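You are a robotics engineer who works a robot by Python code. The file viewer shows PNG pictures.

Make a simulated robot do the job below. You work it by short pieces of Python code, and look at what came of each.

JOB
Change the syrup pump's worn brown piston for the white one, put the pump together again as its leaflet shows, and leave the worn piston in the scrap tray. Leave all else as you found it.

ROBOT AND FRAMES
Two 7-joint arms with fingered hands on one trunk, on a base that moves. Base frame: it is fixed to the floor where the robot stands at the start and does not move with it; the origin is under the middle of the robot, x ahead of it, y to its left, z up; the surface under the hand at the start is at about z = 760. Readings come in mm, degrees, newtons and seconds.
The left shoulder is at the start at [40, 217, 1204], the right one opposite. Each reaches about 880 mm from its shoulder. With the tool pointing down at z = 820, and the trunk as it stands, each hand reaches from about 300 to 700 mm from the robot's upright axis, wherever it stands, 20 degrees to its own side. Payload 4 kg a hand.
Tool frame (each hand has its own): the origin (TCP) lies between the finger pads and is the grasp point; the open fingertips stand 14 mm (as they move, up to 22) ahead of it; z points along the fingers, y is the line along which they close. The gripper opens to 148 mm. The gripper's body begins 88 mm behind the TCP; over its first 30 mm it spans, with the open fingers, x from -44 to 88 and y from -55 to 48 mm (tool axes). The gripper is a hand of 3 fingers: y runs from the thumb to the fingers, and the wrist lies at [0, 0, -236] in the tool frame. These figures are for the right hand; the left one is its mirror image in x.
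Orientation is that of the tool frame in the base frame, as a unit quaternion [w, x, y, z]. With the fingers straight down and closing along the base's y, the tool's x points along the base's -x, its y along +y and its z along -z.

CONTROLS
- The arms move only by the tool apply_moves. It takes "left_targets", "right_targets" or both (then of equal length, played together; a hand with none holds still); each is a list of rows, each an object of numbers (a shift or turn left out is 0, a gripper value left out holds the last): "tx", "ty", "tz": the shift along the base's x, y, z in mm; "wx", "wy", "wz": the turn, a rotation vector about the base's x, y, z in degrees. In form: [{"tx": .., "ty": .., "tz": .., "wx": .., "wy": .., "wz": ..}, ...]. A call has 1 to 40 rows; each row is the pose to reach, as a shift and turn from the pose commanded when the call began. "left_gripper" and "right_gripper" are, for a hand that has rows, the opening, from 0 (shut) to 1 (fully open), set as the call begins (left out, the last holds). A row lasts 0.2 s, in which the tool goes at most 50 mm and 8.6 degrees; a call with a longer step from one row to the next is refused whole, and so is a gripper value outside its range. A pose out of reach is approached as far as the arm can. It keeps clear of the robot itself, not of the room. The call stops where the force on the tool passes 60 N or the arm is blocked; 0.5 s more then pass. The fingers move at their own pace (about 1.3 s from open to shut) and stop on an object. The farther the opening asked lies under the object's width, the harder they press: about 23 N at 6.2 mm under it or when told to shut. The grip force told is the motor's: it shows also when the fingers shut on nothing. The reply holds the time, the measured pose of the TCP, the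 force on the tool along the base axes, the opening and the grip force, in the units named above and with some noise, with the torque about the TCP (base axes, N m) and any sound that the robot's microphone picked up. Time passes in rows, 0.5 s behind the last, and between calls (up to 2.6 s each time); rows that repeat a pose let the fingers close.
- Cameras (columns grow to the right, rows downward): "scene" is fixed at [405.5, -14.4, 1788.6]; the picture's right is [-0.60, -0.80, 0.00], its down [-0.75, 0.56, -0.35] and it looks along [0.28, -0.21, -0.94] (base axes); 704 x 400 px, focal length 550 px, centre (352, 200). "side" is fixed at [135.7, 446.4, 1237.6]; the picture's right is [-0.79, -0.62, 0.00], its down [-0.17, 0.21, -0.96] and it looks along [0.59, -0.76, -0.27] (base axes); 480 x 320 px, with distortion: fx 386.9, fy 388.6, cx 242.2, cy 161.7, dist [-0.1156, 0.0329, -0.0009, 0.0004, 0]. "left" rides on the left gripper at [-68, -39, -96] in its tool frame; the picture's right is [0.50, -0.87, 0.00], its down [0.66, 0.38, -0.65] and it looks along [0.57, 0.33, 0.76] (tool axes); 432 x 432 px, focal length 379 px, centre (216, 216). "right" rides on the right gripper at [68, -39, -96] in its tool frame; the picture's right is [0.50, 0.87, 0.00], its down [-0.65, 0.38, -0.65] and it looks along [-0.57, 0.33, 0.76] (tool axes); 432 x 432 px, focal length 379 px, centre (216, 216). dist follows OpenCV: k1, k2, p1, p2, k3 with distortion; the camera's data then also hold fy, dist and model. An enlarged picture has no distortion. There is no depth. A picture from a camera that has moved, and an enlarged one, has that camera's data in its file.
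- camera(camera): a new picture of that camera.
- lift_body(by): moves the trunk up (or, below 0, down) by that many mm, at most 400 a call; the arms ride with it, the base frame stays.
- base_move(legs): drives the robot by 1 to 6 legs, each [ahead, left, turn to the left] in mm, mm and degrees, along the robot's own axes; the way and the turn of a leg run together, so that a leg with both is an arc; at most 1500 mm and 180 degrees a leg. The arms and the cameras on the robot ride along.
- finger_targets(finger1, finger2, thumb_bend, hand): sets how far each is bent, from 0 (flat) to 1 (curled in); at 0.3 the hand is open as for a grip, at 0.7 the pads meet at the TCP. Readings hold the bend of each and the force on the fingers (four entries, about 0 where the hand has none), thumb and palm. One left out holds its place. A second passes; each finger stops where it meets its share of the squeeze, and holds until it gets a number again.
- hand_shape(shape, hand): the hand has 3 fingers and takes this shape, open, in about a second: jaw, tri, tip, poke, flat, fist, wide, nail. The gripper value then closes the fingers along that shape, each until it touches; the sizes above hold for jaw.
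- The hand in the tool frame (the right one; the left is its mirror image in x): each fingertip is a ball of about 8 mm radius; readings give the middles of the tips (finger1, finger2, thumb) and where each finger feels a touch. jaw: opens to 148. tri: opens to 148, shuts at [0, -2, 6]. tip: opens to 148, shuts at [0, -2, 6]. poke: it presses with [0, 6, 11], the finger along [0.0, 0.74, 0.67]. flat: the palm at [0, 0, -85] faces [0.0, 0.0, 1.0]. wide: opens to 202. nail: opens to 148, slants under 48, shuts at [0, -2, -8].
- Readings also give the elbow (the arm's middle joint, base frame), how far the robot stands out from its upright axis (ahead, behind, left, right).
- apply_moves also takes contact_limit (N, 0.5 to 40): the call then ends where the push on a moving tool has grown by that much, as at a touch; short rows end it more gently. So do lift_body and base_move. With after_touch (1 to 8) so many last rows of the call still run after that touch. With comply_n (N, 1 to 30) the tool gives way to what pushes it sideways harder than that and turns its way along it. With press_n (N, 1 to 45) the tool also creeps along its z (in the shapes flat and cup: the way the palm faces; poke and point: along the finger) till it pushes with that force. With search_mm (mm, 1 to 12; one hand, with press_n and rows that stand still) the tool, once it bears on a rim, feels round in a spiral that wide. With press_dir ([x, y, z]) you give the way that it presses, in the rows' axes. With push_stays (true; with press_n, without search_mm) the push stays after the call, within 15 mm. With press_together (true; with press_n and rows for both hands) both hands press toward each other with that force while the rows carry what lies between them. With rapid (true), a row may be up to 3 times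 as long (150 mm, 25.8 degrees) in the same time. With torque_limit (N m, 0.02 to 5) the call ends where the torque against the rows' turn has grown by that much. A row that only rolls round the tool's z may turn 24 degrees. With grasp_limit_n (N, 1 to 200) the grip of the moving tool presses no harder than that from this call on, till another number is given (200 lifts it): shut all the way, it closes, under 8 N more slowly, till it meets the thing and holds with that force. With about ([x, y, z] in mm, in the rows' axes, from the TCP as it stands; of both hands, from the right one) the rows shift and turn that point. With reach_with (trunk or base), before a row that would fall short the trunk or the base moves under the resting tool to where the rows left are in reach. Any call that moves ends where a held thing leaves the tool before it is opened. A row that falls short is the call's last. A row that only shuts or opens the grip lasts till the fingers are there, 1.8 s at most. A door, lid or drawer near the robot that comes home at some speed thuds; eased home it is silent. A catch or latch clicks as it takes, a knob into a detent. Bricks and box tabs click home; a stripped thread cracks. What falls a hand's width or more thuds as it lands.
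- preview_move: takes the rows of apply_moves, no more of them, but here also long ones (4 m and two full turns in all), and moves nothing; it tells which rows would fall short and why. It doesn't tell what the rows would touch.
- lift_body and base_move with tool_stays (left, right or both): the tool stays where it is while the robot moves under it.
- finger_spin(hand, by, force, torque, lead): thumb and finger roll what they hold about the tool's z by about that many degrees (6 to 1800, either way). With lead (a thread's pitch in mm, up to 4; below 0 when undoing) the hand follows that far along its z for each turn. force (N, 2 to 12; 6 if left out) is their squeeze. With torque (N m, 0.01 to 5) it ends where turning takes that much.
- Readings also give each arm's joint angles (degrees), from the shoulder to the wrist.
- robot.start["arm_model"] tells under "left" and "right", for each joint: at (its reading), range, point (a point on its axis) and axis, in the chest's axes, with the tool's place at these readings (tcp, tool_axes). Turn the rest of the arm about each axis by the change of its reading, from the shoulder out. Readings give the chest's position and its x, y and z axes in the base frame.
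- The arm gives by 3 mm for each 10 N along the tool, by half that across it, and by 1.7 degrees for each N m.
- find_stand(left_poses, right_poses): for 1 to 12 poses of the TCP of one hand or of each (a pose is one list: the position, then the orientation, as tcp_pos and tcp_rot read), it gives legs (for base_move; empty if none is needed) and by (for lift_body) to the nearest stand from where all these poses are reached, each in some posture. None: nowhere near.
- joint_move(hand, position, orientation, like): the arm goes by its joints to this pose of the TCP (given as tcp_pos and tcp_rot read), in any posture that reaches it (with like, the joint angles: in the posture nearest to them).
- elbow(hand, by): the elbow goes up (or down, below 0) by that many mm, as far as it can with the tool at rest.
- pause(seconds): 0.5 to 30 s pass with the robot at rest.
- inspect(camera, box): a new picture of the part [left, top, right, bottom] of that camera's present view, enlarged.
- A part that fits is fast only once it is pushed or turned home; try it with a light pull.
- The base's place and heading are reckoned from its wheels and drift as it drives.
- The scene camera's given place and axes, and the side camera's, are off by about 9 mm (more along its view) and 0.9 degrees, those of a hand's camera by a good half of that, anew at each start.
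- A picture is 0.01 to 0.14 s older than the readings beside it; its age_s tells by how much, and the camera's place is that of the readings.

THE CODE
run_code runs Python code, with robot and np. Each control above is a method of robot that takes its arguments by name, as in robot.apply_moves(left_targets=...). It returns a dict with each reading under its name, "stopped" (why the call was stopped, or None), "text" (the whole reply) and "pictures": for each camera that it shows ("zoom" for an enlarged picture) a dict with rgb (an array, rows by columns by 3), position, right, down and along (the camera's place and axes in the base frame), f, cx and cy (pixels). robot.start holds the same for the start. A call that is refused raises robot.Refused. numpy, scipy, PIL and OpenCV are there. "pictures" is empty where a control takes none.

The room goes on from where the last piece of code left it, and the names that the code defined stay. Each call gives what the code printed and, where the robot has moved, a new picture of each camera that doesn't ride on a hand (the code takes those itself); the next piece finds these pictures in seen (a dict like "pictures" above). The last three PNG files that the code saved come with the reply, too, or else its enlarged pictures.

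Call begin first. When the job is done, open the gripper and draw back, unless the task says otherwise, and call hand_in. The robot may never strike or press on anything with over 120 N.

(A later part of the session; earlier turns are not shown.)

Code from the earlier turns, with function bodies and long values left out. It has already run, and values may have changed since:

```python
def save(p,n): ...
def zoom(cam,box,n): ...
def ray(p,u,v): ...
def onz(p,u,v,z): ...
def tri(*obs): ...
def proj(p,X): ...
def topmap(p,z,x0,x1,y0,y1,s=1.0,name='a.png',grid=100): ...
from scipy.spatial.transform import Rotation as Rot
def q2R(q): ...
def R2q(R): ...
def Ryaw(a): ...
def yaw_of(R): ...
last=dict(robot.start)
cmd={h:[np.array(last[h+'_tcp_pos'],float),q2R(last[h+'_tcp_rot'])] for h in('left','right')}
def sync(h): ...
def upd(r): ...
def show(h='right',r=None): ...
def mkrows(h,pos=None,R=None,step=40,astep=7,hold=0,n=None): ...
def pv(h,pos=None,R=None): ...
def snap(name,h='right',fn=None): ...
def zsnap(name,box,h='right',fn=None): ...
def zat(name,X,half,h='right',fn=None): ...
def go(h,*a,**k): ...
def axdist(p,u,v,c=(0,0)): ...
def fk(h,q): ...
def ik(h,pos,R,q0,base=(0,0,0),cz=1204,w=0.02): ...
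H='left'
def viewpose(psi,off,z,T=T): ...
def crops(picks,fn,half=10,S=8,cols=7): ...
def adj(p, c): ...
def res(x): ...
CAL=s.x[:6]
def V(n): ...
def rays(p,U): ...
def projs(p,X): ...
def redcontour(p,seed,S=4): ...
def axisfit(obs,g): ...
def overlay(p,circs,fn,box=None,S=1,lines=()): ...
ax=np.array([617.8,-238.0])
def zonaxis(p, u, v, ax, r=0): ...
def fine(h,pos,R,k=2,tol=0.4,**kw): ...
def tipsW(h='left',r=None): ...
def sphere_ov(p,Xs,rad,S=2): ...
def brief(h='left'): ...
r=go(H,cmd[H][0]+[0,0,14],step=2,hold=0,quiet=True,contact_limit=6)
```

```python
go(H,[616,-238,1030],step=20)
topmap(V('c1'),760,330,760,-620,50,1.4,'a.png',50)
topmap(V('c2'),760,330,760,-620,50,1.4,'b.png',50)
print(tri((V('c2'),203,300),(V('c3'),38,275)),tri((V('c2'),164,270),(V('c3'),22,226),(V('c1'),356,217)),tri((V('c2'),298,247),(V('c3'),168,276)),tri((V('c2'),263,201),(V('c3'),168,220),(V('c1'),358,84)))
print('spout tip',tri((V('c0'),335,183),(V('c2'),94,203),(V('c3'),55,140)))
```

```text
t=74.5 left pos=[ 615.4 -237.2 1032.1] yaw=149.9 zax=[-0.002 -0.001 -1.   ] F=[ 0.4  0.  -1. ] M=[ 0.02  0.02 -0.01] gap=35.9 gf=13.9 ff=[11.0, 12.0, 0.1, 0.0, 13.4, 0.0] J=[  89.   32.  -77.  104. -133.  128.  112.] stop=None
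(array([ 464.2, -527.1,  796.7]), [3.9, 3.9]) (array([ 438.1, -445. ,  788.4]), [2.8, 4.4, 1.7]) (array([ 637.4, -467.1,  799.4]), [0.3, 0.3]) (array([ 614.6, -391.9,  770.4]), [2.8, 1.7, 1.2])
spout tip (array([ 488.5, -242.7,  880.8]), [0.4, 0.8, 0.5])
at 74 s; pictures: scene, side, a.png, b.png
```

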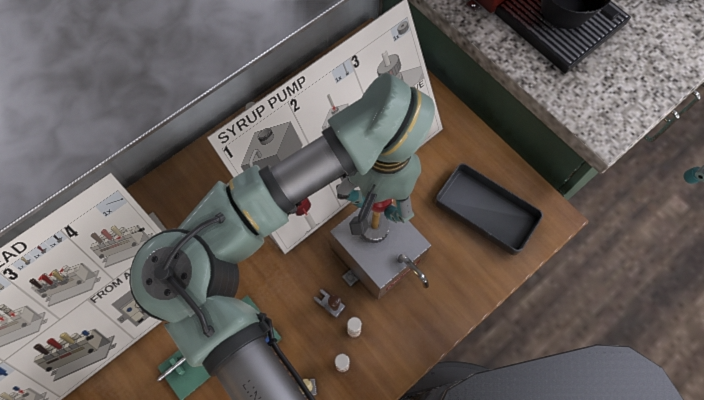

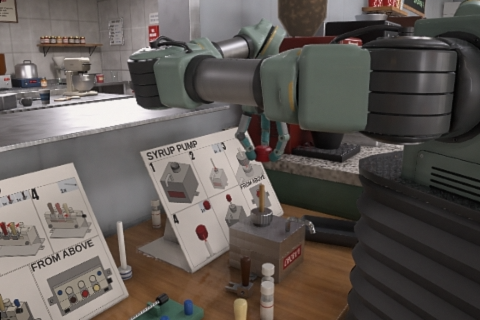

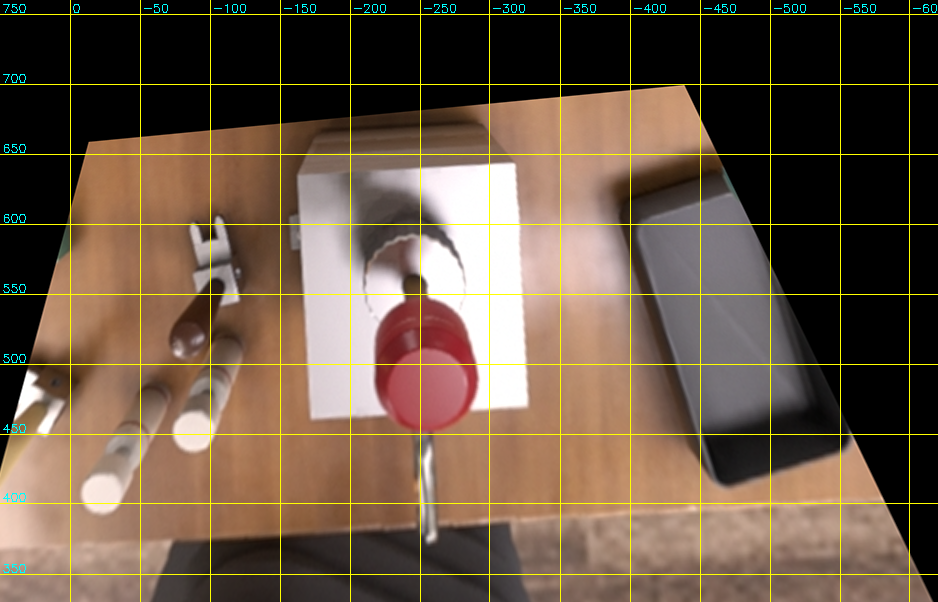

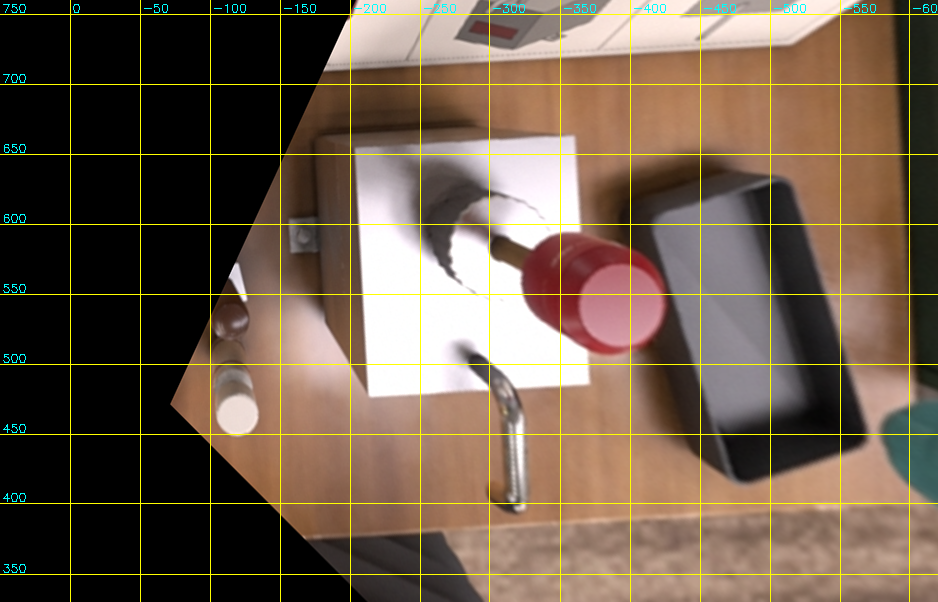

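```python
def goyaw(h,pos,psi,cur,**k):
    # turn by yaw from cur to psi in pieces under 150 degrees
    n=int(np.ceil(abs(psi-cur)/150)) or 1; p0=cmd[h][0].copy()
    for i in range(n):
        r=go(h,p0+(np.array(pos,float)-p0)*(i+1)/n,Ryaw(cur+(psi-cur)*(i+1)/n),quiet=(i<n-1),**k)
        if r['stopped']: show(h); break
    return r
KN=np.array([495,-372.])
goyaw(H,[*KN,1000],-41,150)
go(H,[*KN,860],step=25)
snap('k3',H,'a.png')
```

```text
t=80.9 left pos=[ 493.6 -372.1 1001.1] yaw=-41.0 zax=[ 0.001  0.008 -1.   ] F=[-0.8 -0.3  0.9] M=[ 0.04 -0.02  0.03] gap=35.6 gf=14.0 ff=[10.6, 12.6, 0.1, 0.0, 13.9, 0.0] J=[ 102.    7.  -98.  100. -110.   99.  -46.] stop=None
t=82.8 left pos=[ 492.9 -371.7  860.5] yaw=-40.9 zax=[ 0.     0.006 -1.   ] F=[ 0.4 -0.5 -0.1] M=[-0.01  0.01 -0.02] gap=36.1 gf=15.1 ff=[10.9, 13.5, 0.1, 0.0, 14.8, 0.0] J=[  87.    6. -105.   98. -121.   90.  -40.] stop=None
at 83 s; pictures: scene, side, a.png
```

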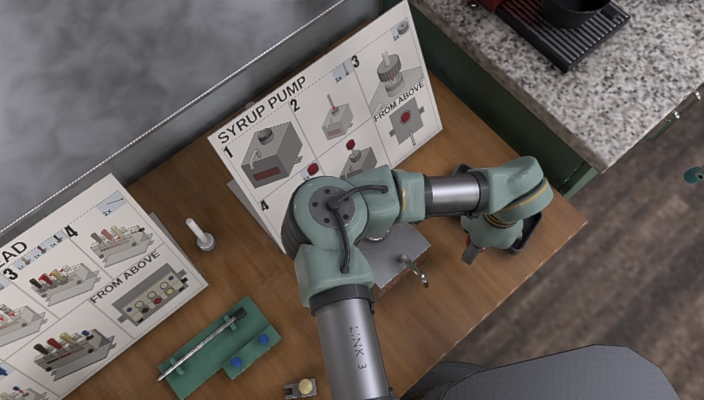

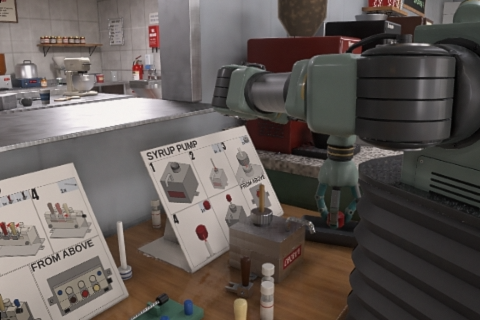

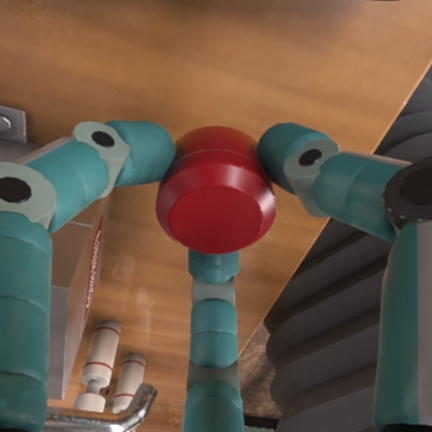

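```python
go(H,[*KN,795],step=15); print(last['left_elbow'])
r=go(H,[*KN,768],step=1.5,hold=0,contact_limit=3); print(last['left_elbow'])
upd(robot.pause(seconds=0.6));print(last['left_mean force'],last['left_tcp_pos'])
snap('k4',H,'a.png')
z=zoom('side',[300,200,380,270],'b.png')
```

```text
t=84.3 left pos=[ 494.  -372.1  794.7] yaw=-40.9 zax=[ 0.     0.006 -1.   ] F=[-0.7 -0.4 -0.6] M=[0.01 0.   0.  ] gap=36.2 gf=21.0 ff=[15.4, 18.9, 0.1, 0.1, 19.7, 0.1] J=[  81.    5. -109.   92. -125.   85.  -39.] stop=None
[579.9, -120.9, 1127.3]
t=87.9 left pos=[ 493.9 -371.7  777.7] yaw=-40.9 zax=[-0.001  0.009 -1.   ] F=[-0.5 -0.3  2. ] M=[ 0.04  0.03 -0.01] gap=36.2 gf=20.0 ff=[15.7, 18.7, 0.0, 0.0, 20.0, 0.0] J=[  79.    4. -110.   91. -126.   83.  -39.] stop=stopped in row 16 (left hand): the force on the tool changed by as much as was asked; the commanded pose now lies on the row's line, as far along as the tool got
[575.5, -124.4, 1113.5]
[-0.57, -0.39, 1.82] [493.9, -371.7, 777.7]
b.png (320, 480, 3)
at 88 s; pictures: scene, side, a.png, b.png
```

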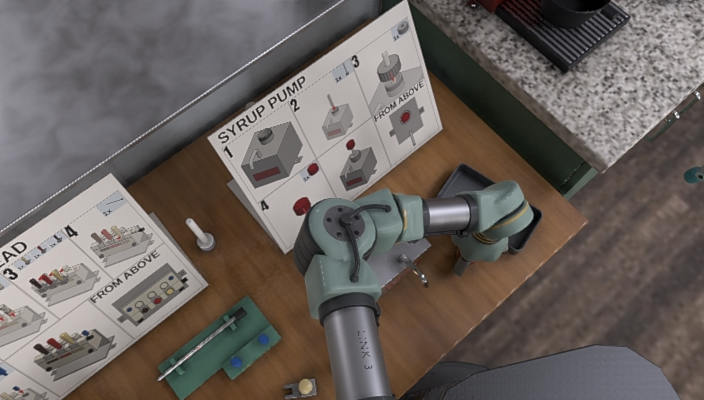

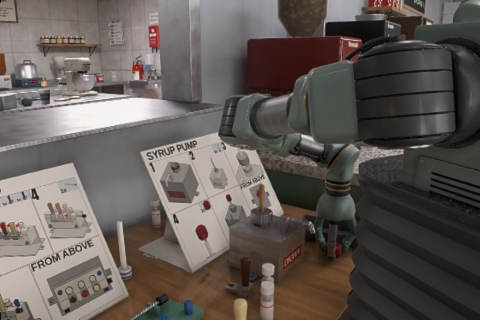

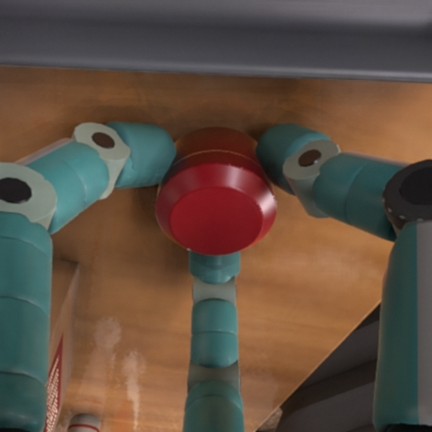

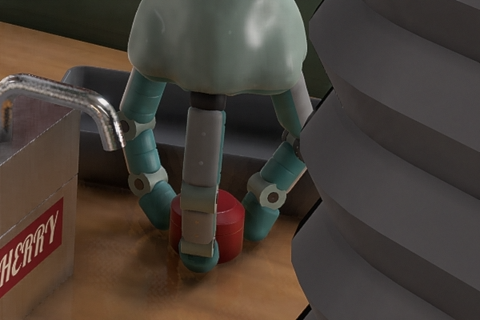

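```python
KNpose=np.array(last['left_tcp_pos'])
go(H,grip=0.38,hold=3)
go(H,cmd[H][0]+[0,0,50],step=10)
snap('k5',H,'a.png')
go(H,[*KN,1010],step=35)
goyaw(H,[*ax,1010],-90,-41,grip=0.45)
go(H,[*ax,990],hold=3)
snap('r0',H,'b.png')
print(last['text'][:0]); r=upd(robot.pause(seconds=0.5)); print([l for l in r['text'].split('\n') if 'allow' in l])
```

```text
t=90.2 left pos=[ 494.  -371.6  777.2] yaw=-40.9 zax=[ 0.001  0.008 -1.   ] F=[ 0.6 -0.2  1.3] M=[-0.02  0.   -0.04] gap=55.8 gf=0.0 ff=[0.0, 0.1, 0.0, 0.0, 0.0, 0.0] J=[  79.    4. -110.   91. -126.   83.  -39.] stop=None
t=91.7 left pos=[ 491.9 -370.8  827.1] yaw=-40.9 zax=[ 0.001  0.008 -1.   ] F=[-0.1 -0.1  0. ] M=[0.03 0.01 0.01] gap=55.8 gf=0.1 ff=[0.0, 0.0, 0.0, 0.0, 0.0, 0.1] J=[  84.    6. -108.   96. -123.   87.  -39.] stop=None
t=93.6 left pos=[ 494.2 -373.9 1009.7] yaw=-41.0 zax=[ 0.003  0.007 -1.   ] F=[0.4 0.5 0.4] M=[-0.05  0.02  0.  ] gap=55.9 gf=0.1 ff=[0.1, 0.0, 0.1, 0.0, 0.1, 0.0] J=[ 104.    7.  -98.   99. -108.   99.  -46.] stop=None
t=95.8 left pos=[ 617.  -237.7 1010.3] yaw=-90.0 zax=[-0.001 -0.004 -1.   ] F=[-1.  -1.   0.4] M=[-0.01  0.01  0.04] gap=65.9 gf=0.0 ff=[0.1, 0.0, 0.0, 0.0, 0.2, 0.0] J=[ 108.   31. -107.  104. -105.   95. -114.] stop=None
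t=96.7 left pos=[ 616.  -238.2  988.8] yaw=-89.9 zax=[-0.003 -0.003 -1.   ] F=[ 0.1  0.2 -0.1] M=[ 0.    0.   -0.02] gap=65.9 gf=0.0 ff=[0.1, 0.0, 0.0, 0.0, 0.1, 0.1] J=[ 106.   31. -108.  104. -106.   93. -113.] stop=None

[]
at 97 s; pictures: scene, side, a.png, b.png
```

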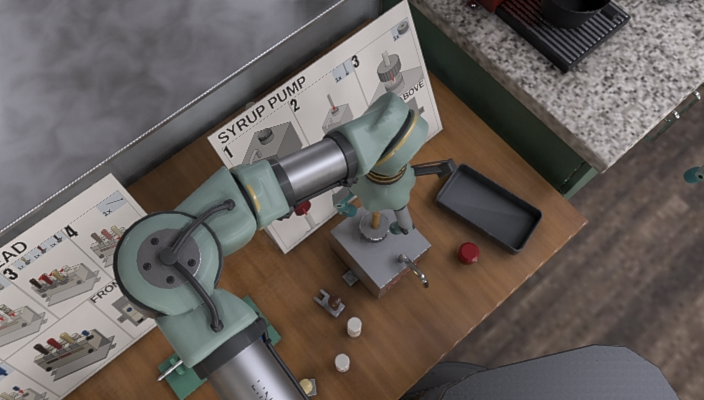

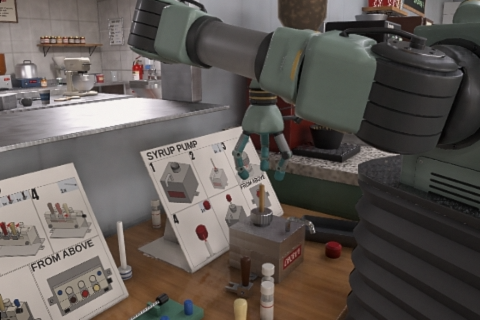

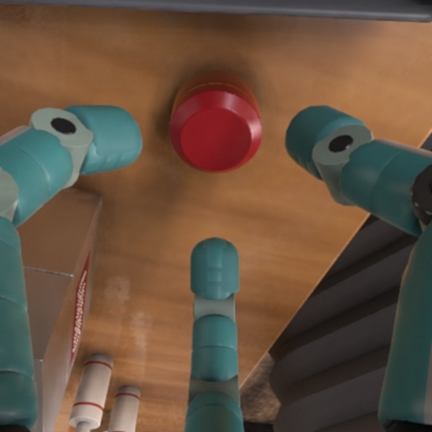

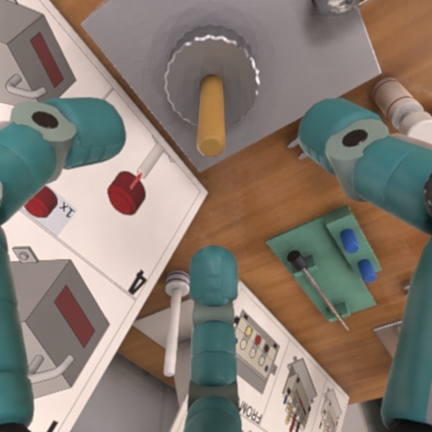

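```python
go(H,[617.5,-238,975],Ryaw(-120),grip=0.43)
go(H,[617.5,-238,905],step=12)
r=go(H,[617.5,-238,885],step=3,hold=2,contact_limit=4)
snap('r1',H,'a.png')
r=go(H,grip=0,hold=4,grasp_limit_n=25)
print([l for l in r['text'].split('\n') if 'allow' in l or 'tips' in l or 'touch' in l or 'mean' in l])
snap('r2',H,'b.png')
z=zoom('side',[232,175,292,245],'c.png')
```

```text
t=98.6 left pos=[ 615.4 -238.7  974.6] yaw=-120.2 zax=[-0.008 -0.002 -1.   ] F=[-1.1  0.5 -0.5] M=[ 0.01  0.03 -0.02] gap=63.2 gf=0.1 ff=[0.0, 0.0, 0.0, 0.0, 0.1, 0.1] J=[ 106.   30. -110.  104. -105.   89. -141.] stop=None
t=100.3 left pos=[ 616.2 -238.7  903.1] yaw=-119.9 zax=[-0.009 -0.001 -1.   ] F=[0.4 0.1 0.8] M=[-0.02  0.03 -0.02] gap=63.2 gf=0.1 ff=[0.0, 0.0, 0.1, 0.0, 0.1, 0.0] J=[  98.   30. -113.  103. -111.   83. -137.] stop=None
t=102.3 left pos=[ 617.  -238.6  884.1] yaw=-119.9 zax=[-0.009 -0.001 -1.   ] F=[ 0.   0.1 -0.6] M=[-0.02 -0.05 -0.02] gap=63.2 gf=0.0 ff=[0.0, 0.1, 0.0, 0.0, 0.1, 0.1] J=[  96.   29. -113.  102. -112.   82. -136.] stop=None
t=104.3 left pos=[ 616.  -237.9  882.7] yaw=-120.0 zax=[-0.007  0.    -1.   ] F=[-1.5  2.9  0.6] M=[ 0.02  0.02 -0.11] gap=46.0 gf=23.7 ff=[18.9, 19.8, 0.1, 0.0, 22.8, 0.1] J=[  96.   29. -113.  102. -112.   82. -136.] stop=None
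['left_mean force: [-0.63, 0.83, -0.07]', 'left_fingertips: [[-26.6, 15.0, 5.2], [26.6, 17.6, 5.0], [-0.2, -29.2, 6.1]]', 'left_touch: [[-21.6, 13.5, 5.3], [23.6, 13.3, 5.7], [-1.1, -25.0, 6.5]]', 'right_mean force: [0.0, 0.15, -0.12]', 'right_fingertips: [[71.0, 40.9, 5.8], [-71.1, 40.7, 5.1], [0.3, -82.2, 6.7]]', "left joints allow a turn about the tool's z of: [40.0, -340.0]"]
c.png (320, 480, 3)
at 104 s; pictures: scene, side, a.png, b.png, c.png
```

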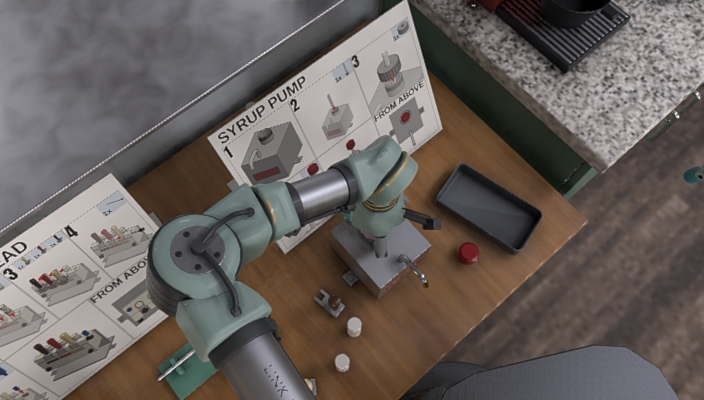

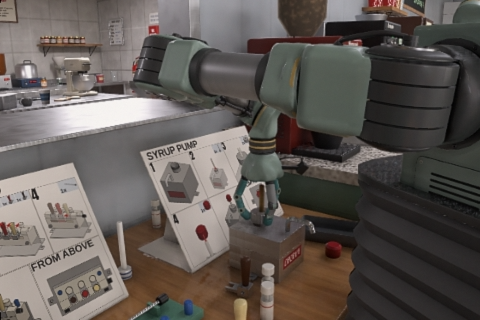

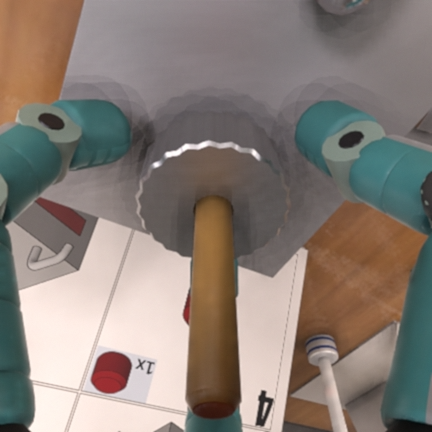

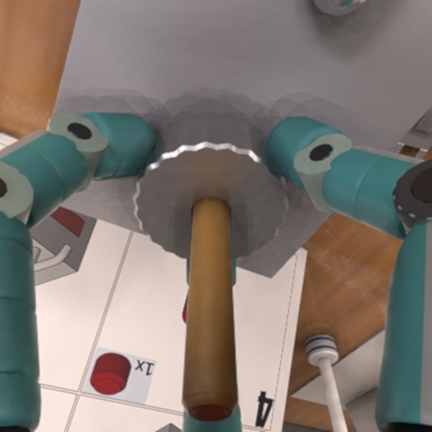

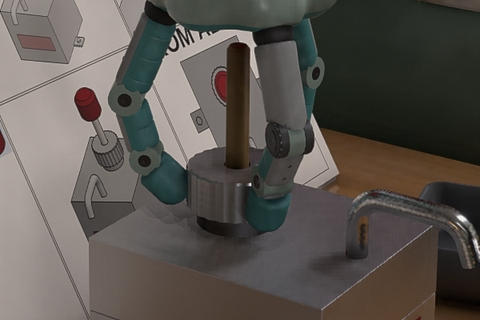

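```python
psi=-120
def turn(d,dz=0,step=8,hold=1,dxy=(0,0),**kw):
    global psi
    n=int(np.ceil(abs(d)/step))
    rows=[dict(tx=dxy[0]*(i+1)/n,ty=dxy[1]*(i+1)/n,tz=dz*(i+1)/n,wz=d*(i+1)/n) for i in range(n)];rows+=[rows[-1]]*hold
    r=upd(robot.apply_moves(left_targets=rows,**kw))
    if r['stopped'] or 'press_n' in kw or 'comply_n' in kw:
        sync(H); y=yaw_of(cmd[H][1]); c=psi+d/2; psi=c+((y-c+180)%360-180)
    else:
        cmd[H]=[cmd[H][0]+[dxy[0],dxy[1],dz],Rot.from_euler('z',d,degrees=True)*cmd[H][1]]; psi+=d
    brief(); return r
go(H,cmd[H][0]+[0,0.6,1],quiet=True);brief()
for i in range(4):
    r=turn(8,0.05,step=4,torque_limit=1.0)
    if r['stopped']: break
snap('r3',H,'b.png')
```

```text
t=104.9 pos=[ 616.  -237.9  882.9] yaw=-120.2 F=[-1.6, 0.1, 0.3] M=[0.0, 0.0, -0.12] gap=46.0 gf=23.3 stop=None []
t=106.1 pos=[ 616.2 -237.7  882.9] yaw=-112.6 F=[-1.4, -1.0, 0.3] M=[-0.01, 0.05, -0.33] gap=45.7 gf=23.5 stop=None []
t=107.3 pos=[ 615.9 -238.9  884.8] yaw=-104.4 F=[-1.4, -5.6, -0.6] M=[0.06, 0.07, -0.14] gap=45.8 gf=23.8 stop=None []
t=108.4 pos=[ 617.1 -238.9  883.9] yaw=-95.9 F=[-1.8, -5.2, -0.3] M=[0.03, 0.03, -0.02] gap=45.6 gf=22.9 stop=None []
t=109.2 pos=[ 617.3 -238.8  883.9] yaw=-88.2 F=[0.6, -4.8, -0.8] M=[0.0, 0.03, -0.06] gap=45.6 gf=23.2 stop=None []
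at 109 s; pictures: scene, side, b.png
```

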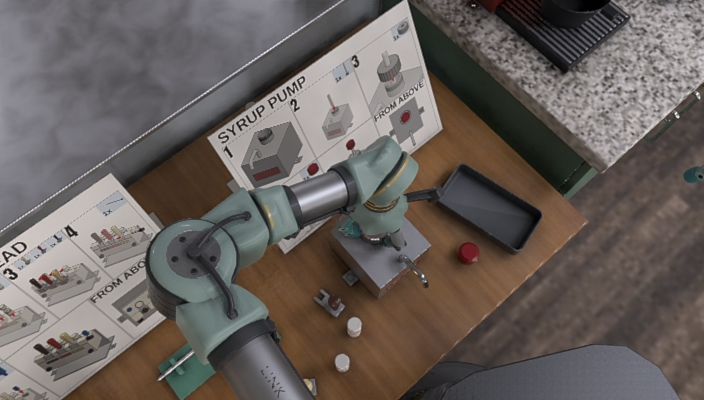

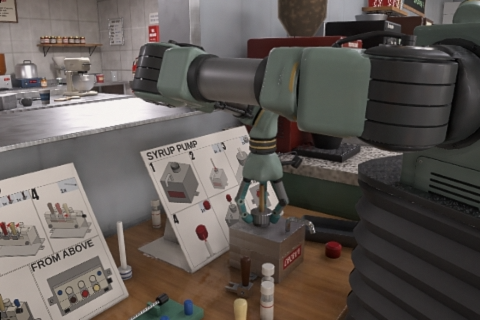

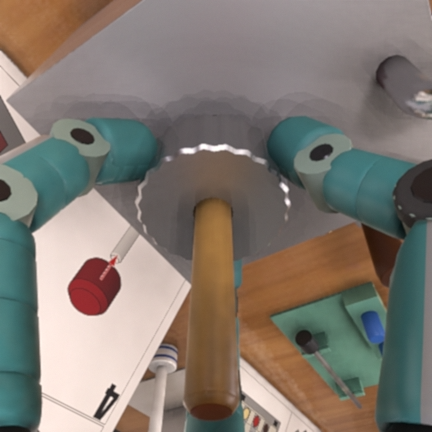

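```python
def fmean(h='left'):
    return np.array(last.get(h+'_mean force',last[h+'_force']),float) if 'mean force' in last['text'] else np.array(last[h+'_force'],float)
log=[]
while psi<150:
    F=fmean()
    r=turn(30,0.25+np.clip(F[2]*0.2,-.5,.5),step=10,hold=2,dxy=np.clip(F[:2]*0.12,-1,1),torque_limit=0.8)
    log.append((psi,*last['left_tcp_pos'],*fmean()))
    if r['stopped']: break
print(psi,last['left_joint angles'])
snap('r4',H,'b.png')
z=zoom('side',[232,175,292,245],'c.png')
```

```text
t=110.3 pos=[ 617.2 -238.7  884.6] yaw=-57.9 F=[-0.9, -2.7, -0.4] M=[-0.01, 0.0, -0.03] gap=45.5 gf=23.1 stop=None []
t=111.6 pos=[ 617.5 -238.8  884.6] yaw=-27.9 F=[2.7, -0.2, 0.6] M=[-0.03, 0.0, -0.05] gap=45.6 gf=23.3 stop=None []
t=112.7 pos=[ 616.8 -238.6  885.5] yaw=1.8 F=[2.8, 0.1, 0.0] M=[-0.08, 0.02, -0.08] gap=45.1 gf=22.5 stop=None []
t=114.3 pos=[ 617.  -238.3  885.9] yaw=31.7 F=[1.7, 2.6, -1.4] M=[-0.08, -0.03, 0.01] gap=45.3 gf=22.8 stop=None []
t=115.4 pos=[ 618.4 -238.4  884.7] yaw=61.8 F=[1.7, 3.8, -1.4] M=[-0.03, -0.05, -0.02] gap=45.3 gf=22.9 stop=None []
t=116.5 pos=[ 618.1 -238.   884.8] yaw=91.6 F=[0.8, 4.0, 0.2] M=[0.02, -0.08, -0.05] gap=45.3 gf=23.0 stop=None []
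t=117.6 pos=[ 617.9 -238.   885.1] yaw=122.0 F=[-1.3, 1.9, -0.8] M=[0.02, -0.05, -0.05] gap=45.2 gf=23.0 stop=None []
t=118.7 pos=[ 617.2 -237.3  885.8] yaw=152.2 F=[-1.4, 0.9, -0.8] M=[0.07, -0.05, -0.05] gap=45.2 gf=23.1 stop=None []
152 [70.6, 30.7, -75.5, 102.2, -146.8, 121.1, 114.2]
c.png (320, 480, 3)
at 119 s; pictures: scene, side, b.png, c.png
```

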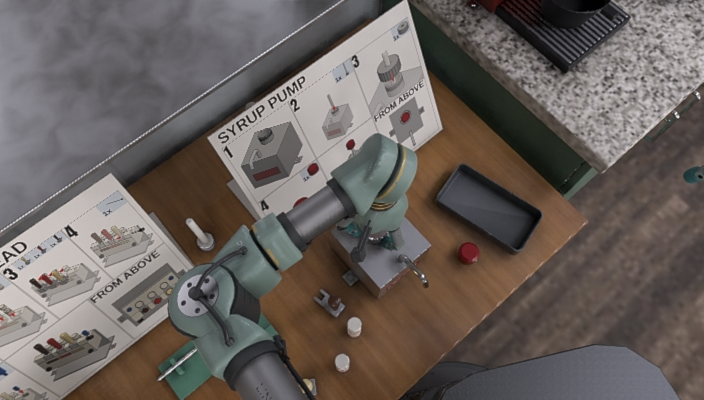

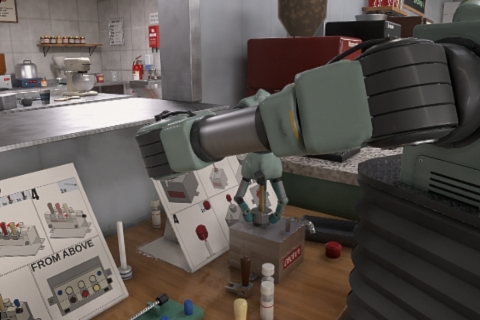

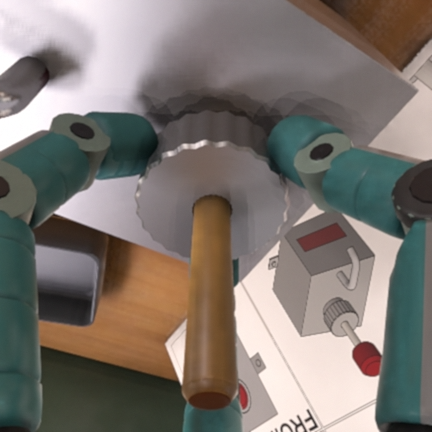

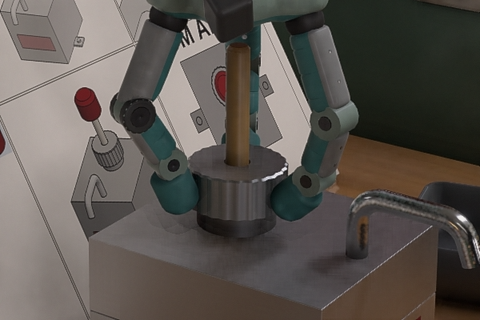

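```python
def stroke(to,lead=3,sgn=1,stepdeg=30,tl=0.8,bias=0):
    while (to-psi)*sgn>1:
        F=fmean(); d=sgn*min(stepdeg,abs(to-psi))
        r=turn(d,d/360*lead+np.clip((F[2]+bias)*0.2,-.5,.5),step=10,hold=2,dxy=np.clip(F[:2]*0.12,-1,1),torque_limit=tl)
        if r['stopped']: return r
    return r
def pulltest(dz=3,lim=4):
    z0=cmd[H][0].copy()
    r=go(H,cmd[H][0]+[0,0,dz],step=0.75,hold=2,contact_limit=lim,quiet=True); brief(); print('mean',fmean()); return z0,r
stroke(182)
z0,r=pulltest()
```

```text
t=119.8 pos=[ 616.9 -237.4  886. ] yaw=-177.7 F=[-2.7, 0.5, -0.4] M=[0.06, 0.03, -0.05] gap=45.2 gf=23.1 stop=None []
t=121.1 pos=[ 616.9 -237.3  885.8] yaw=-177.8 F=[-2.2, 0.4, -1.5] M=[0.06, 0.03, -0.02] gap=45.2 gf=22.6 stop=stopped in row 4 (left hand): the force on the tool changed by as much as was asked; the commanded pose now lies on the row's line, as far along as the tool got []
mean [-2.2  0.4 -1.5]
at 121 s; pictures: scene, side
```

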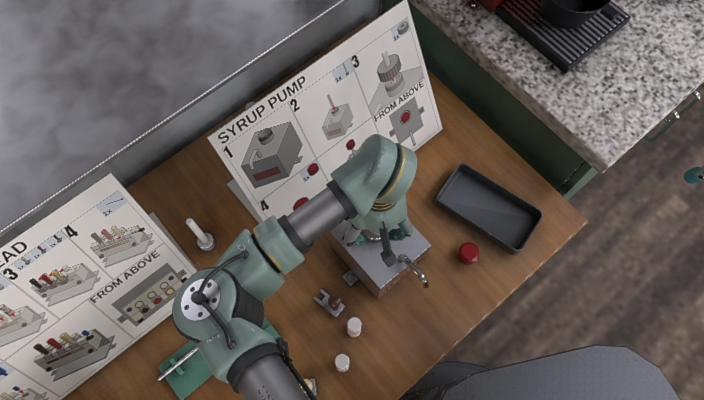

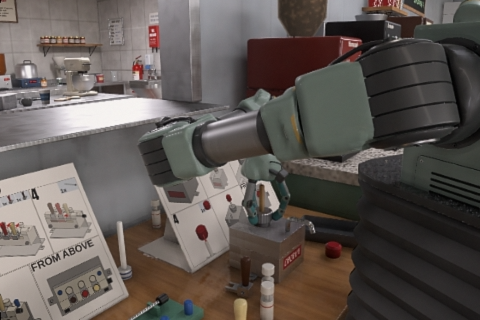

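```python
axm=np.array([617.3,-238.1])
def regrip(to,z,lim=25):
    global psi
    go(H,grip=0.42,hold=2,quiet=True)
    go(H,[*axm,z+16],quiet=True,hold=0)
    d=to-psi
    r=turn(d,step=20,hold=1)
    sync(H)
    go(H,[*axm,z],Ryaw(to),step=6,hold=2,quiet=True); psi=to; brief()
    r=go(H,grip=0,hold=4,grasp_limit_n=lim,quiet=True); brief()
total=302
regrip(-120,887.0)
stroke(32,bias=2)
z0,r=pulltest()
```

```text
t=127.6 pos=[ 618.4 -240.2  900.8] yaw=-120.0 F=[-1.2, 0.5, -0.8] M=[-0.03, -0.02, 0.01] gap=61.3 gf=0.0 stop=None []
t=128.7 pos=[ 618.5 -236.2  888.3] yaw=-119.7 F=[0.1, 0.1, -0.6] M=[-0.01, -0.01, 0.03] gap=61.3 gf=0.1 stop=None []
t=130.7 pos=[ 618.2 -236.3  887.9] yaw=-119.9 F=[-1.0, -0.9, -1.3] M=[-0.01, 0.01, -0.06] gap=46.1 gf=23.0 stop=None []
t=131.8 pos=[ 616.3 -236.   887.6] yaw=-89.9 F=[-2.0, 0.1, 0.1] M=[-0.02, 0.02, -0.02] gap=46.1 gf=22.8 stop=None []
t=132.9 pos=[ 615.8 -236.3  887.8] yaw=-60.1 F=[-3.0, -0.6, -0.6] M=[-0.01, 0.03, -0.06] gap=46.1 gf=23.1 stop=None []
t=134.0 pos=[ 616.1 -237.5  888.2] yaw=-30.0 F=[-2.7, -3.7, -3.2] M=[-0.02, 0.01, -0.01] gap=46.2 gf=23.4 stop=None []
t=135.3 pos=[ 616.3 -237.6  889.1] yaw=0.0 F=[-1.3, -5.2, -3.5] M=[-0.08, 0.04, -0.04] gap=46.5 gf=22.9 stop=None []
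t=136.4 pos=[ 616.  -238.4  889. ] yaw=30.0 F=[-1.9, -4.3, -0.9] M=[-0.05, -0.01, -0.05] gap=46.5 gf=23.2 stop=None []
t=137.1 pos=[ 616.  -238.5  889. ] yaw=32.2 F=[-0.5, -3.4, -1.5] M=[-0.03, 0.0, -0.07] gap=46.2 gf=22.5 stop=None []
t=138.5 pos=[ 616.  -238.4  888.9] yaw=32.0 F=[-0.4, -2.3, 0.0] M=[-0.04, 0.0, -0.03] gap=46.2 gf=23.1 stop=stopped in row 4 (left hand): the force on the tool changed by as much as was asked; the commanded pose now lies on the row's line, as far along as the tool got []
mean [-0.4 -2.3  0. ]
at 138 s; pictures: scene, side
```

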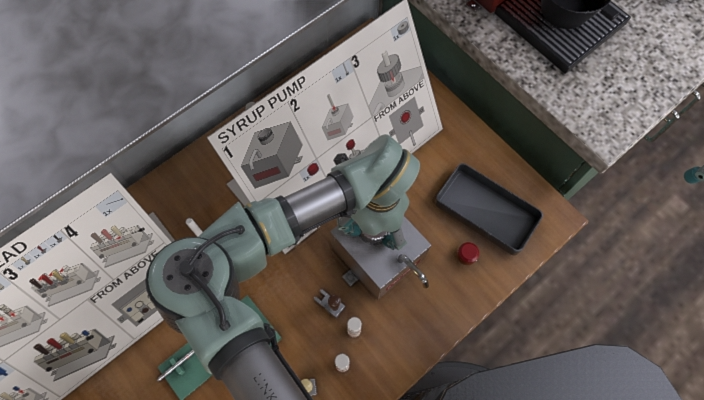

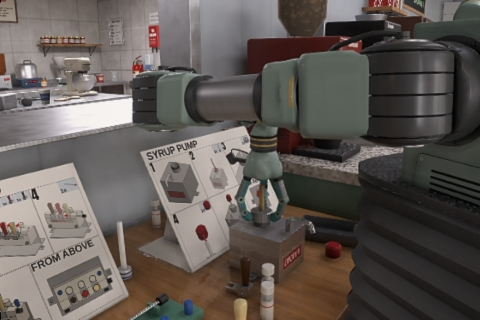

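```python
stroke(182,bias=2)
z0,r=pulltest()
z=zoom('side',[232,175,292,245],'c.png')
```

```text
t=139.5 pos=[ 617.4 -238.3  889.1] yaw=62.3 F=[0.5, -4.2, -0.6] M=[-0.01, -0.03, -0.04] gap=46.2 gf=23.5 stop=None []
t=140.6 pos=[ 618.5 -240.2  889.1] yaw=92.3 F=[3.0, -3.1, -1.2] M=[-0.01, -0.02, -0.01] gap=46.2 gf=23.2 stop=None []
t=141.7 pos=[ 618.1 -240.5  889.3] yaw=122.1 F=[3.8, -3.2, -2.2] M=[0.04, -0.03, -0.06] gap=46.2 gf=23.0 stop=None []
t=142.9 pos=[ 619.3 -238.3  891.6] yaw=152.1 F=[1.0, 0.1, -0.3] M=[0.04, 0.01, -0.06] gap=46.2 gf=23.1 stop=None []
t=144.1 pos=[ 619.2 -236.8  890. ] yaw=-177.7 F=[3.1, 1.8, -1.1] M=[-0.03, -0.01, -0.02] gap=46.2 gf=23.2 stop=None []
t=145.5 pos=[ 619.2 -236.5  890. ] yaw=-177.6 F=[3.0, -1.1, -0.7] M=[-0.04, -0.01, -0.06] gap=46.2 gf=23.0 stop=stopped in row 5 (left hand): the force on the tool changed by as much as was asked; the commanded pose now lies on the row's line, as far along as the tool got []
mean [ 3.  -1.1 -0.7]
c.png (320, 480, 3)
at 146 s; pictures: scene, side, c.png
```

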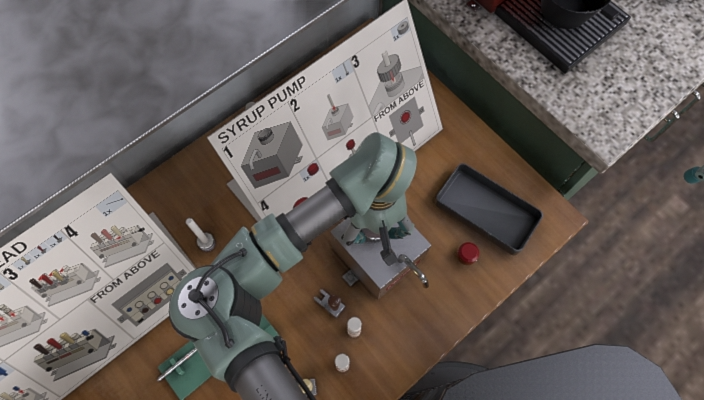

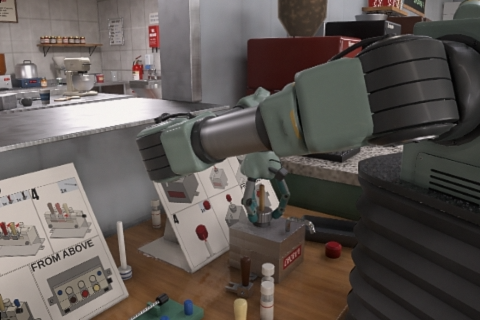

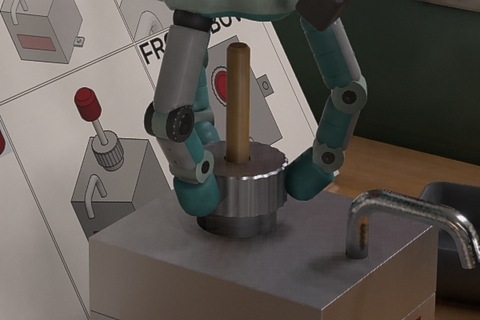

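```python
total=604
regrip(-120,889.5)
for to in(-60,0,60,120,180):
    stroke(to,bias=1.5)
    zb=last['left_tcp_pos'][2]
    z0,r=pulltest(3.5)
    if not r['stopped'] and last['left_tcp_pos'][2]-zb>2 and fmean()[2]>-2.5: print('free at',total+to+120); break
    if not r['stopped']: go(H,z0,quiet=True)
z=zoom('side',[232,175,292,245],'c.png')
```

```text
t=151.6 pos=[ 616.7 -240.5  904.6] yaw=-120.0 F=[0.1, 0.5, -0.6] M=[0.03, -0.01, -0.05] gap=62.0 gf=0.0 stop=None []
t=152.7 pos=[ 617.1 -235.5  891.1] yaw=-119.6 F=[0.4, -0.6, 0.6] M=[-0.03, 0.01, -0.03] gap=62.0 gf=0.1 stop=None []
t=154.7 pos=[ 616.7 -236.8  890.6] yaw=-119.7 F=[0.0, -0.1, 0.2] M=[-0.04, -0.01, -0.05] gap=47.0 gf=22.5 stop=None []
t=155.8 pos=[ 616.4 -237.3  890.8] yaw=-89.7 F=[-2.2, -0.1, 0.4] M=[-0.02, 0.0, -0.01] gap=46.9 gf=22.9 stop=None []
t=156.9 pos=[ 616.  -238.2  891.2] yaw=-59.7 F=[-1.9, -2.6, -2.5] M=[-0.05, 0.02, -0.03] gap=46.9 gf=22.9 stop=None []
t=158.7 pos=[ 615.7 -238.3  891. ] yaw=-59.7 F=[-1.3, -2.4, 0.2] M=[0.0, -0.01, -0.07] gap=46.9 gf=23.2 stop=stopped in row 6 (left hand): the force on the tool changed by as much as was asked; the commanded pose now lies on the row's line, as far along as the tool got []
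mean [-1.3 -2.4  0.2]
t=159.7 pos=[ 615.9 -238.1  891.1] yaw=-29.5 F=[0.4, -3.9, 0.0] M=[-0.03, -0.02, -0.07] gap=46.9 gf=22.8 stop=None []
t=161.0 pos=[ 616.3 -238.6  891.2] yaw=0.3 F=[2.1, -1.3, 1.0] M=[-0.04, 0.01, -0.01] gap=46.9 gf=22.8 stop=None []
t=162.6 pos=[ 617.6 -239.7  891.2] yaw=0.5 F=[2.3, -0.3, 0.1] M=[0.01, -0.03, -0.02] gap=46.9 gf=23.0 stop=stopped in row 5 (left hand): the force on the tool changed by as much as was asked; the commanded pose now lies on the row's line, as far along as the tool got []
mean [ 2.3 -0.3  0.1]
t=163.7 pos=[ 618.1 -239.7  891.6] yaw=30.4 F=[2.5, -2.6, -1.5] M=[-0.06, 0.0, -0.06] gap=46.9 gf=23.1 stop=None []
t=164.9 pos=[ 617.9 -238.1  891.7] yaw=60.4 F=[4.9, -1.3, -0.3] M=[0.01, -0.01, -0.06] gap=46.9 gf=23.3 stop=None []
t=166.3 pos=[ 618.1 -238.   891.7] yaw=60.5 F=[3.1, -1.2, -0.6] M=[-0.03, -0.01, -0.06] gap=46.9 gf=22.9 stop=stopped in row 5 (left hand): the force on the tool changed by as much as was asked; the commanded pose now lies on the row's line, as far along as the tool got []
mean [ 3.1 -1.2 -0.6]
t=167.4 pos=[ 619.6 -238.   891.4] yaw=90.3 F=[3.3, -1.4, -1.4] M=[-0.03, -0.04, -0.04] gap=46.9 gf=23.2 stop=None []
t=168.5 pos=[ 619.8 -237.5  891.5] yaw=120.3 F=[1.6, -0.5, -1.0] M=[-0.03, -0.04, -0.04] gap=46.9 gf=23.1 stop=None []
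t=170.1 pos=[ 619.7 -237.7  891.3] yaw=120.3 F=[0.8, 2.2, 0.2] M=[-0.03, 0.02, 0.0] gap=46.9 gf=23.1 stop=stopped in row 5 (left hand): the force on the tool changed by as much as was asked; the commanded pose now lies on the row's line, as far along as the tool got []
mean [0.8 2.2 0.2]
t=171.3 pos=[ 618.9 -237.1  891.9] yaw=150.5 F=[0.1, 1.2, 0.2] M=[0.04, 0.03, -0.02] gap=46.9 gf=22.6 stop=None []
t=172.4 pos=[ 618.5 -236.7  892.2] yaw=-179.5 F=[-0.4, 1.0, -1.6] M=[0.01, 0.04, -0.03] gap=46.9 gf=23.2 stop=None []
t=174.0 pos=[ 618.5 -236.8  892.1] yaw=-179.8 F=[0.3, 2.9, -0.1] M=[0.0, 0.01, -0.04] gap=46.9 gf=23.3 stop=stopped in row 5 (left hand): the force on the tool changed by as much as was asked; the commanded pose now lies on the row's line, as far along as the tool got []
mean [ 0.3  2.9 -0.1]
c.png (320, 480, 3)
at 174 s; pictures: scene, side, c.png
```

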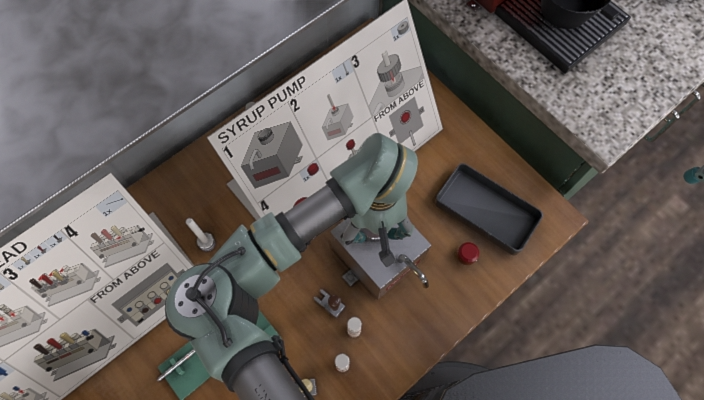

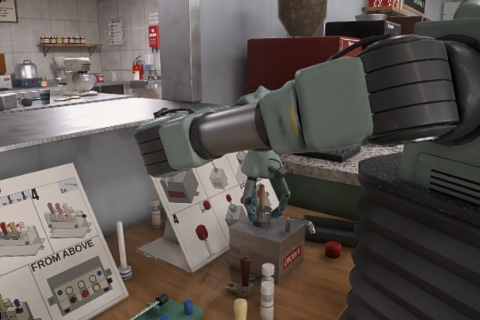

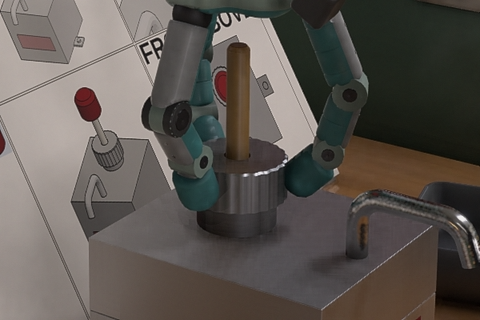

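```python
total=904
def undo_stroke(zg):
    regrip(-120,zg)
    for to in(-60,0,60,120,180):
        stroke(to,lead=2.5,bias=1.5)
        zb=last['left_tcp_pos'][2]
        z0,r=pulltest(3.5)
        if not r['stopped'] and last['left_tcp_pos'][2]-zb>2 and fmean()[2]>-2.5: print('free at',total+to+120); return True
        if not r['stopped']: go(H,z0,quiet=True)
    return False
free=undo_stroke(891.5)
z=zoom('side',[232,175,292,245],'c.png')
```

```text
t=180.0 pos=[ 617.8 -239.5  908.9] yaw=-119.8 F=[-0.5, 0.4, 0.8] M=[-0.02, 0.01, -0.02] gap=62.3 gf=0.1 stop=None []
t=181.0 pos=[ 616.9 -237.3  890.4] yaw=-119.7 F=[-0.2, -0.2, -0.2] M=[-0.03, -0.01, -0.01] gap=62.3 gf=0.0 stop=None []
t=183.2 pos=[ 615.3 -237.2  890.6] yaw=-119.7 F=[1.0, 0.2, -0.1] M=[0.03, -0.03, -0.04] gap=46.5 gf=23.1 stop=None []
t=184.3 pos=[ 616.2 -237.6  891.1] yaw=-89.8 F=[-0.6, -3.1, -0.6] M=[0.0, 0.01, 0.0] gap=46.4 gf=23.2 stop=None []
t=185.4 pos=[ 616.6 -239.4  891.2] yaw=-59.8 F=[1.0, -2.7, 0.3] M=[-0.07, -0.02, -0.01] gap=46.4 gf=23.6 stop=None []
t=187.1 pos=[ 616.6 -239.4  891.1] yaw=-59.8 F=[1.0, -3.2, -0.6] M=[-0.03, -0.02, 0.0] gap=46.4 gf=22.7 stop=stopped in row 6 (left hand): the force on the tool changed by as much as was asked; the commanded pose now lies on the row's line, as far along as the tool got []
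mean [ 1.  -3.2 -0.6]
t=188.1 pos=[ 617.1 -239.8  891.4] yaw=-29.8 F=[1.8, -2.2, 0.0] M=[-0.01, 0.01, -0.02] gap=46.4 gf=23.3 stop=None []
t=189.2 pos=[ 617.4 -238.8  891.4] yaw=0.1 F=[1.5, 0.0, -0.7] M=[-0.03, 0.01, -0.06] gap=46.4 gf=22.8 stop=None []
t=190.8 pos=[ 617.4 -238.8  891.4] yaw=0.1 F=[2.6, -0.8, -0.3] M=[-0.01, 0.03, -0.06] gap=46.4 gf=23.0 stop=stopped in row 6 (left hand): the force on the tool changed by as much as was asked; the commanded pose now lies on the row's line, as far along as the tool got []
mean [ 2.6 -0.8 -0.3]
t=192.0 pos=[ 620.3 -238.3  891.6] yaw=30.0 F=[3.2, 0.3, -0.6] M=[-0.04, 0.01, -0.01] gap=46.4 gf=23.0 stop=None []
t=193.0 pos=[ 617.3 -238.3  892.5] yaw=60.3 F=[1.8, 1.5, 0.3] M=[0.06, -0.02, -0.02] gap=46.3 gf=23.1 stop=None []
t=194.6 pos=[ 618.3 -240.2  896.3] yaw=60.2 F=[0.3, 0.4, -1.5] M=[0.0, 0.0, 0.0] gap=46.3 gf=22.6 stop=None []
mean [ 0.94  1.2  -1.61]
free at 1084
c.png (320, 480, 3)
at 195 s; pictures: scene, side, c.png
```

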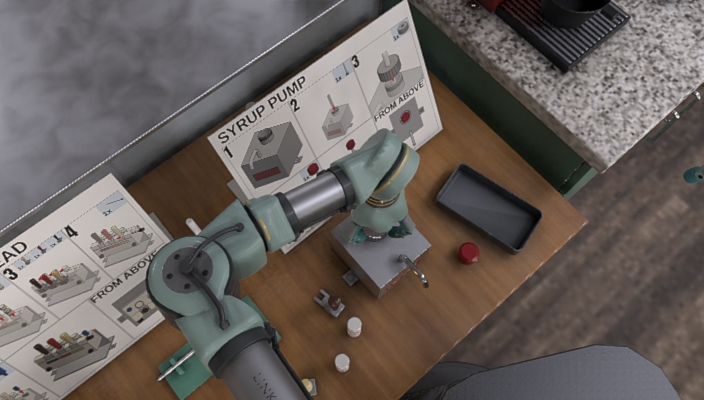

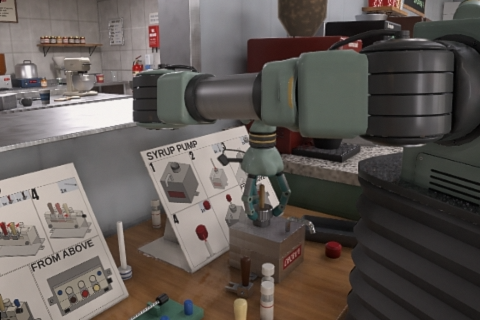

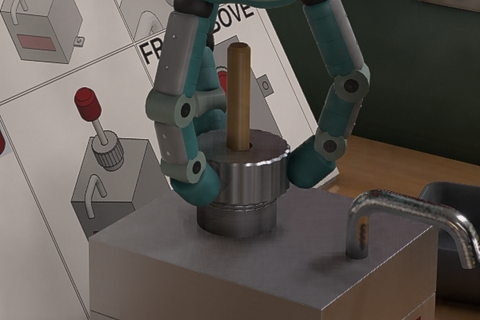

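```python
snap('q0',H,'a.png')
r=go(H,[618.0,-238.6,930],step=4,hold=1,contact_limit=5)
z=zoom('side',[232,165,292,235],'b.png')
if not r['stopped']:
    r=go(H,[618.0,-238.4,1000],step=5,hold=1,contact_limit=5)
z=zoom('side',[232,165,292,235],'c.png')
```

```text
t=196.9 left pos=[ 618.4 -238.7  929.9] yaw=60.3 zax=[-0.008  0.009 -1.   ] F=[ 0.7 -0.6 -0.9] M=[ 0.01 -0.02  0.01] gap=46.3 gf=23.2 ff=[20.5, 22.2, 0.0, 0.0, 19.6, 0.0] J=[  89.   32.  -95.  103. -124.  103.   35.] stop=None
b.png (320, 480, 3)
t=200.3 left pos=[ 618.2 -240.1 1000. ] yaw=60.3 zax=[-0.008  0.009 -1.   ] F=[-0.1 -0.6 -1.7] M=[0.   0.01 0.  ] gap=46.3 gf=23.0 ff=[20.6, 21.6, 0.0, 0.0, 20.0, 0.0] J=[  97.   32.  -93.  103. -119.  109.   31.] stop=None
c.png (320, 480, 3)
at 200 s; pictures: scene, side, a.png, b.png, c.png
```

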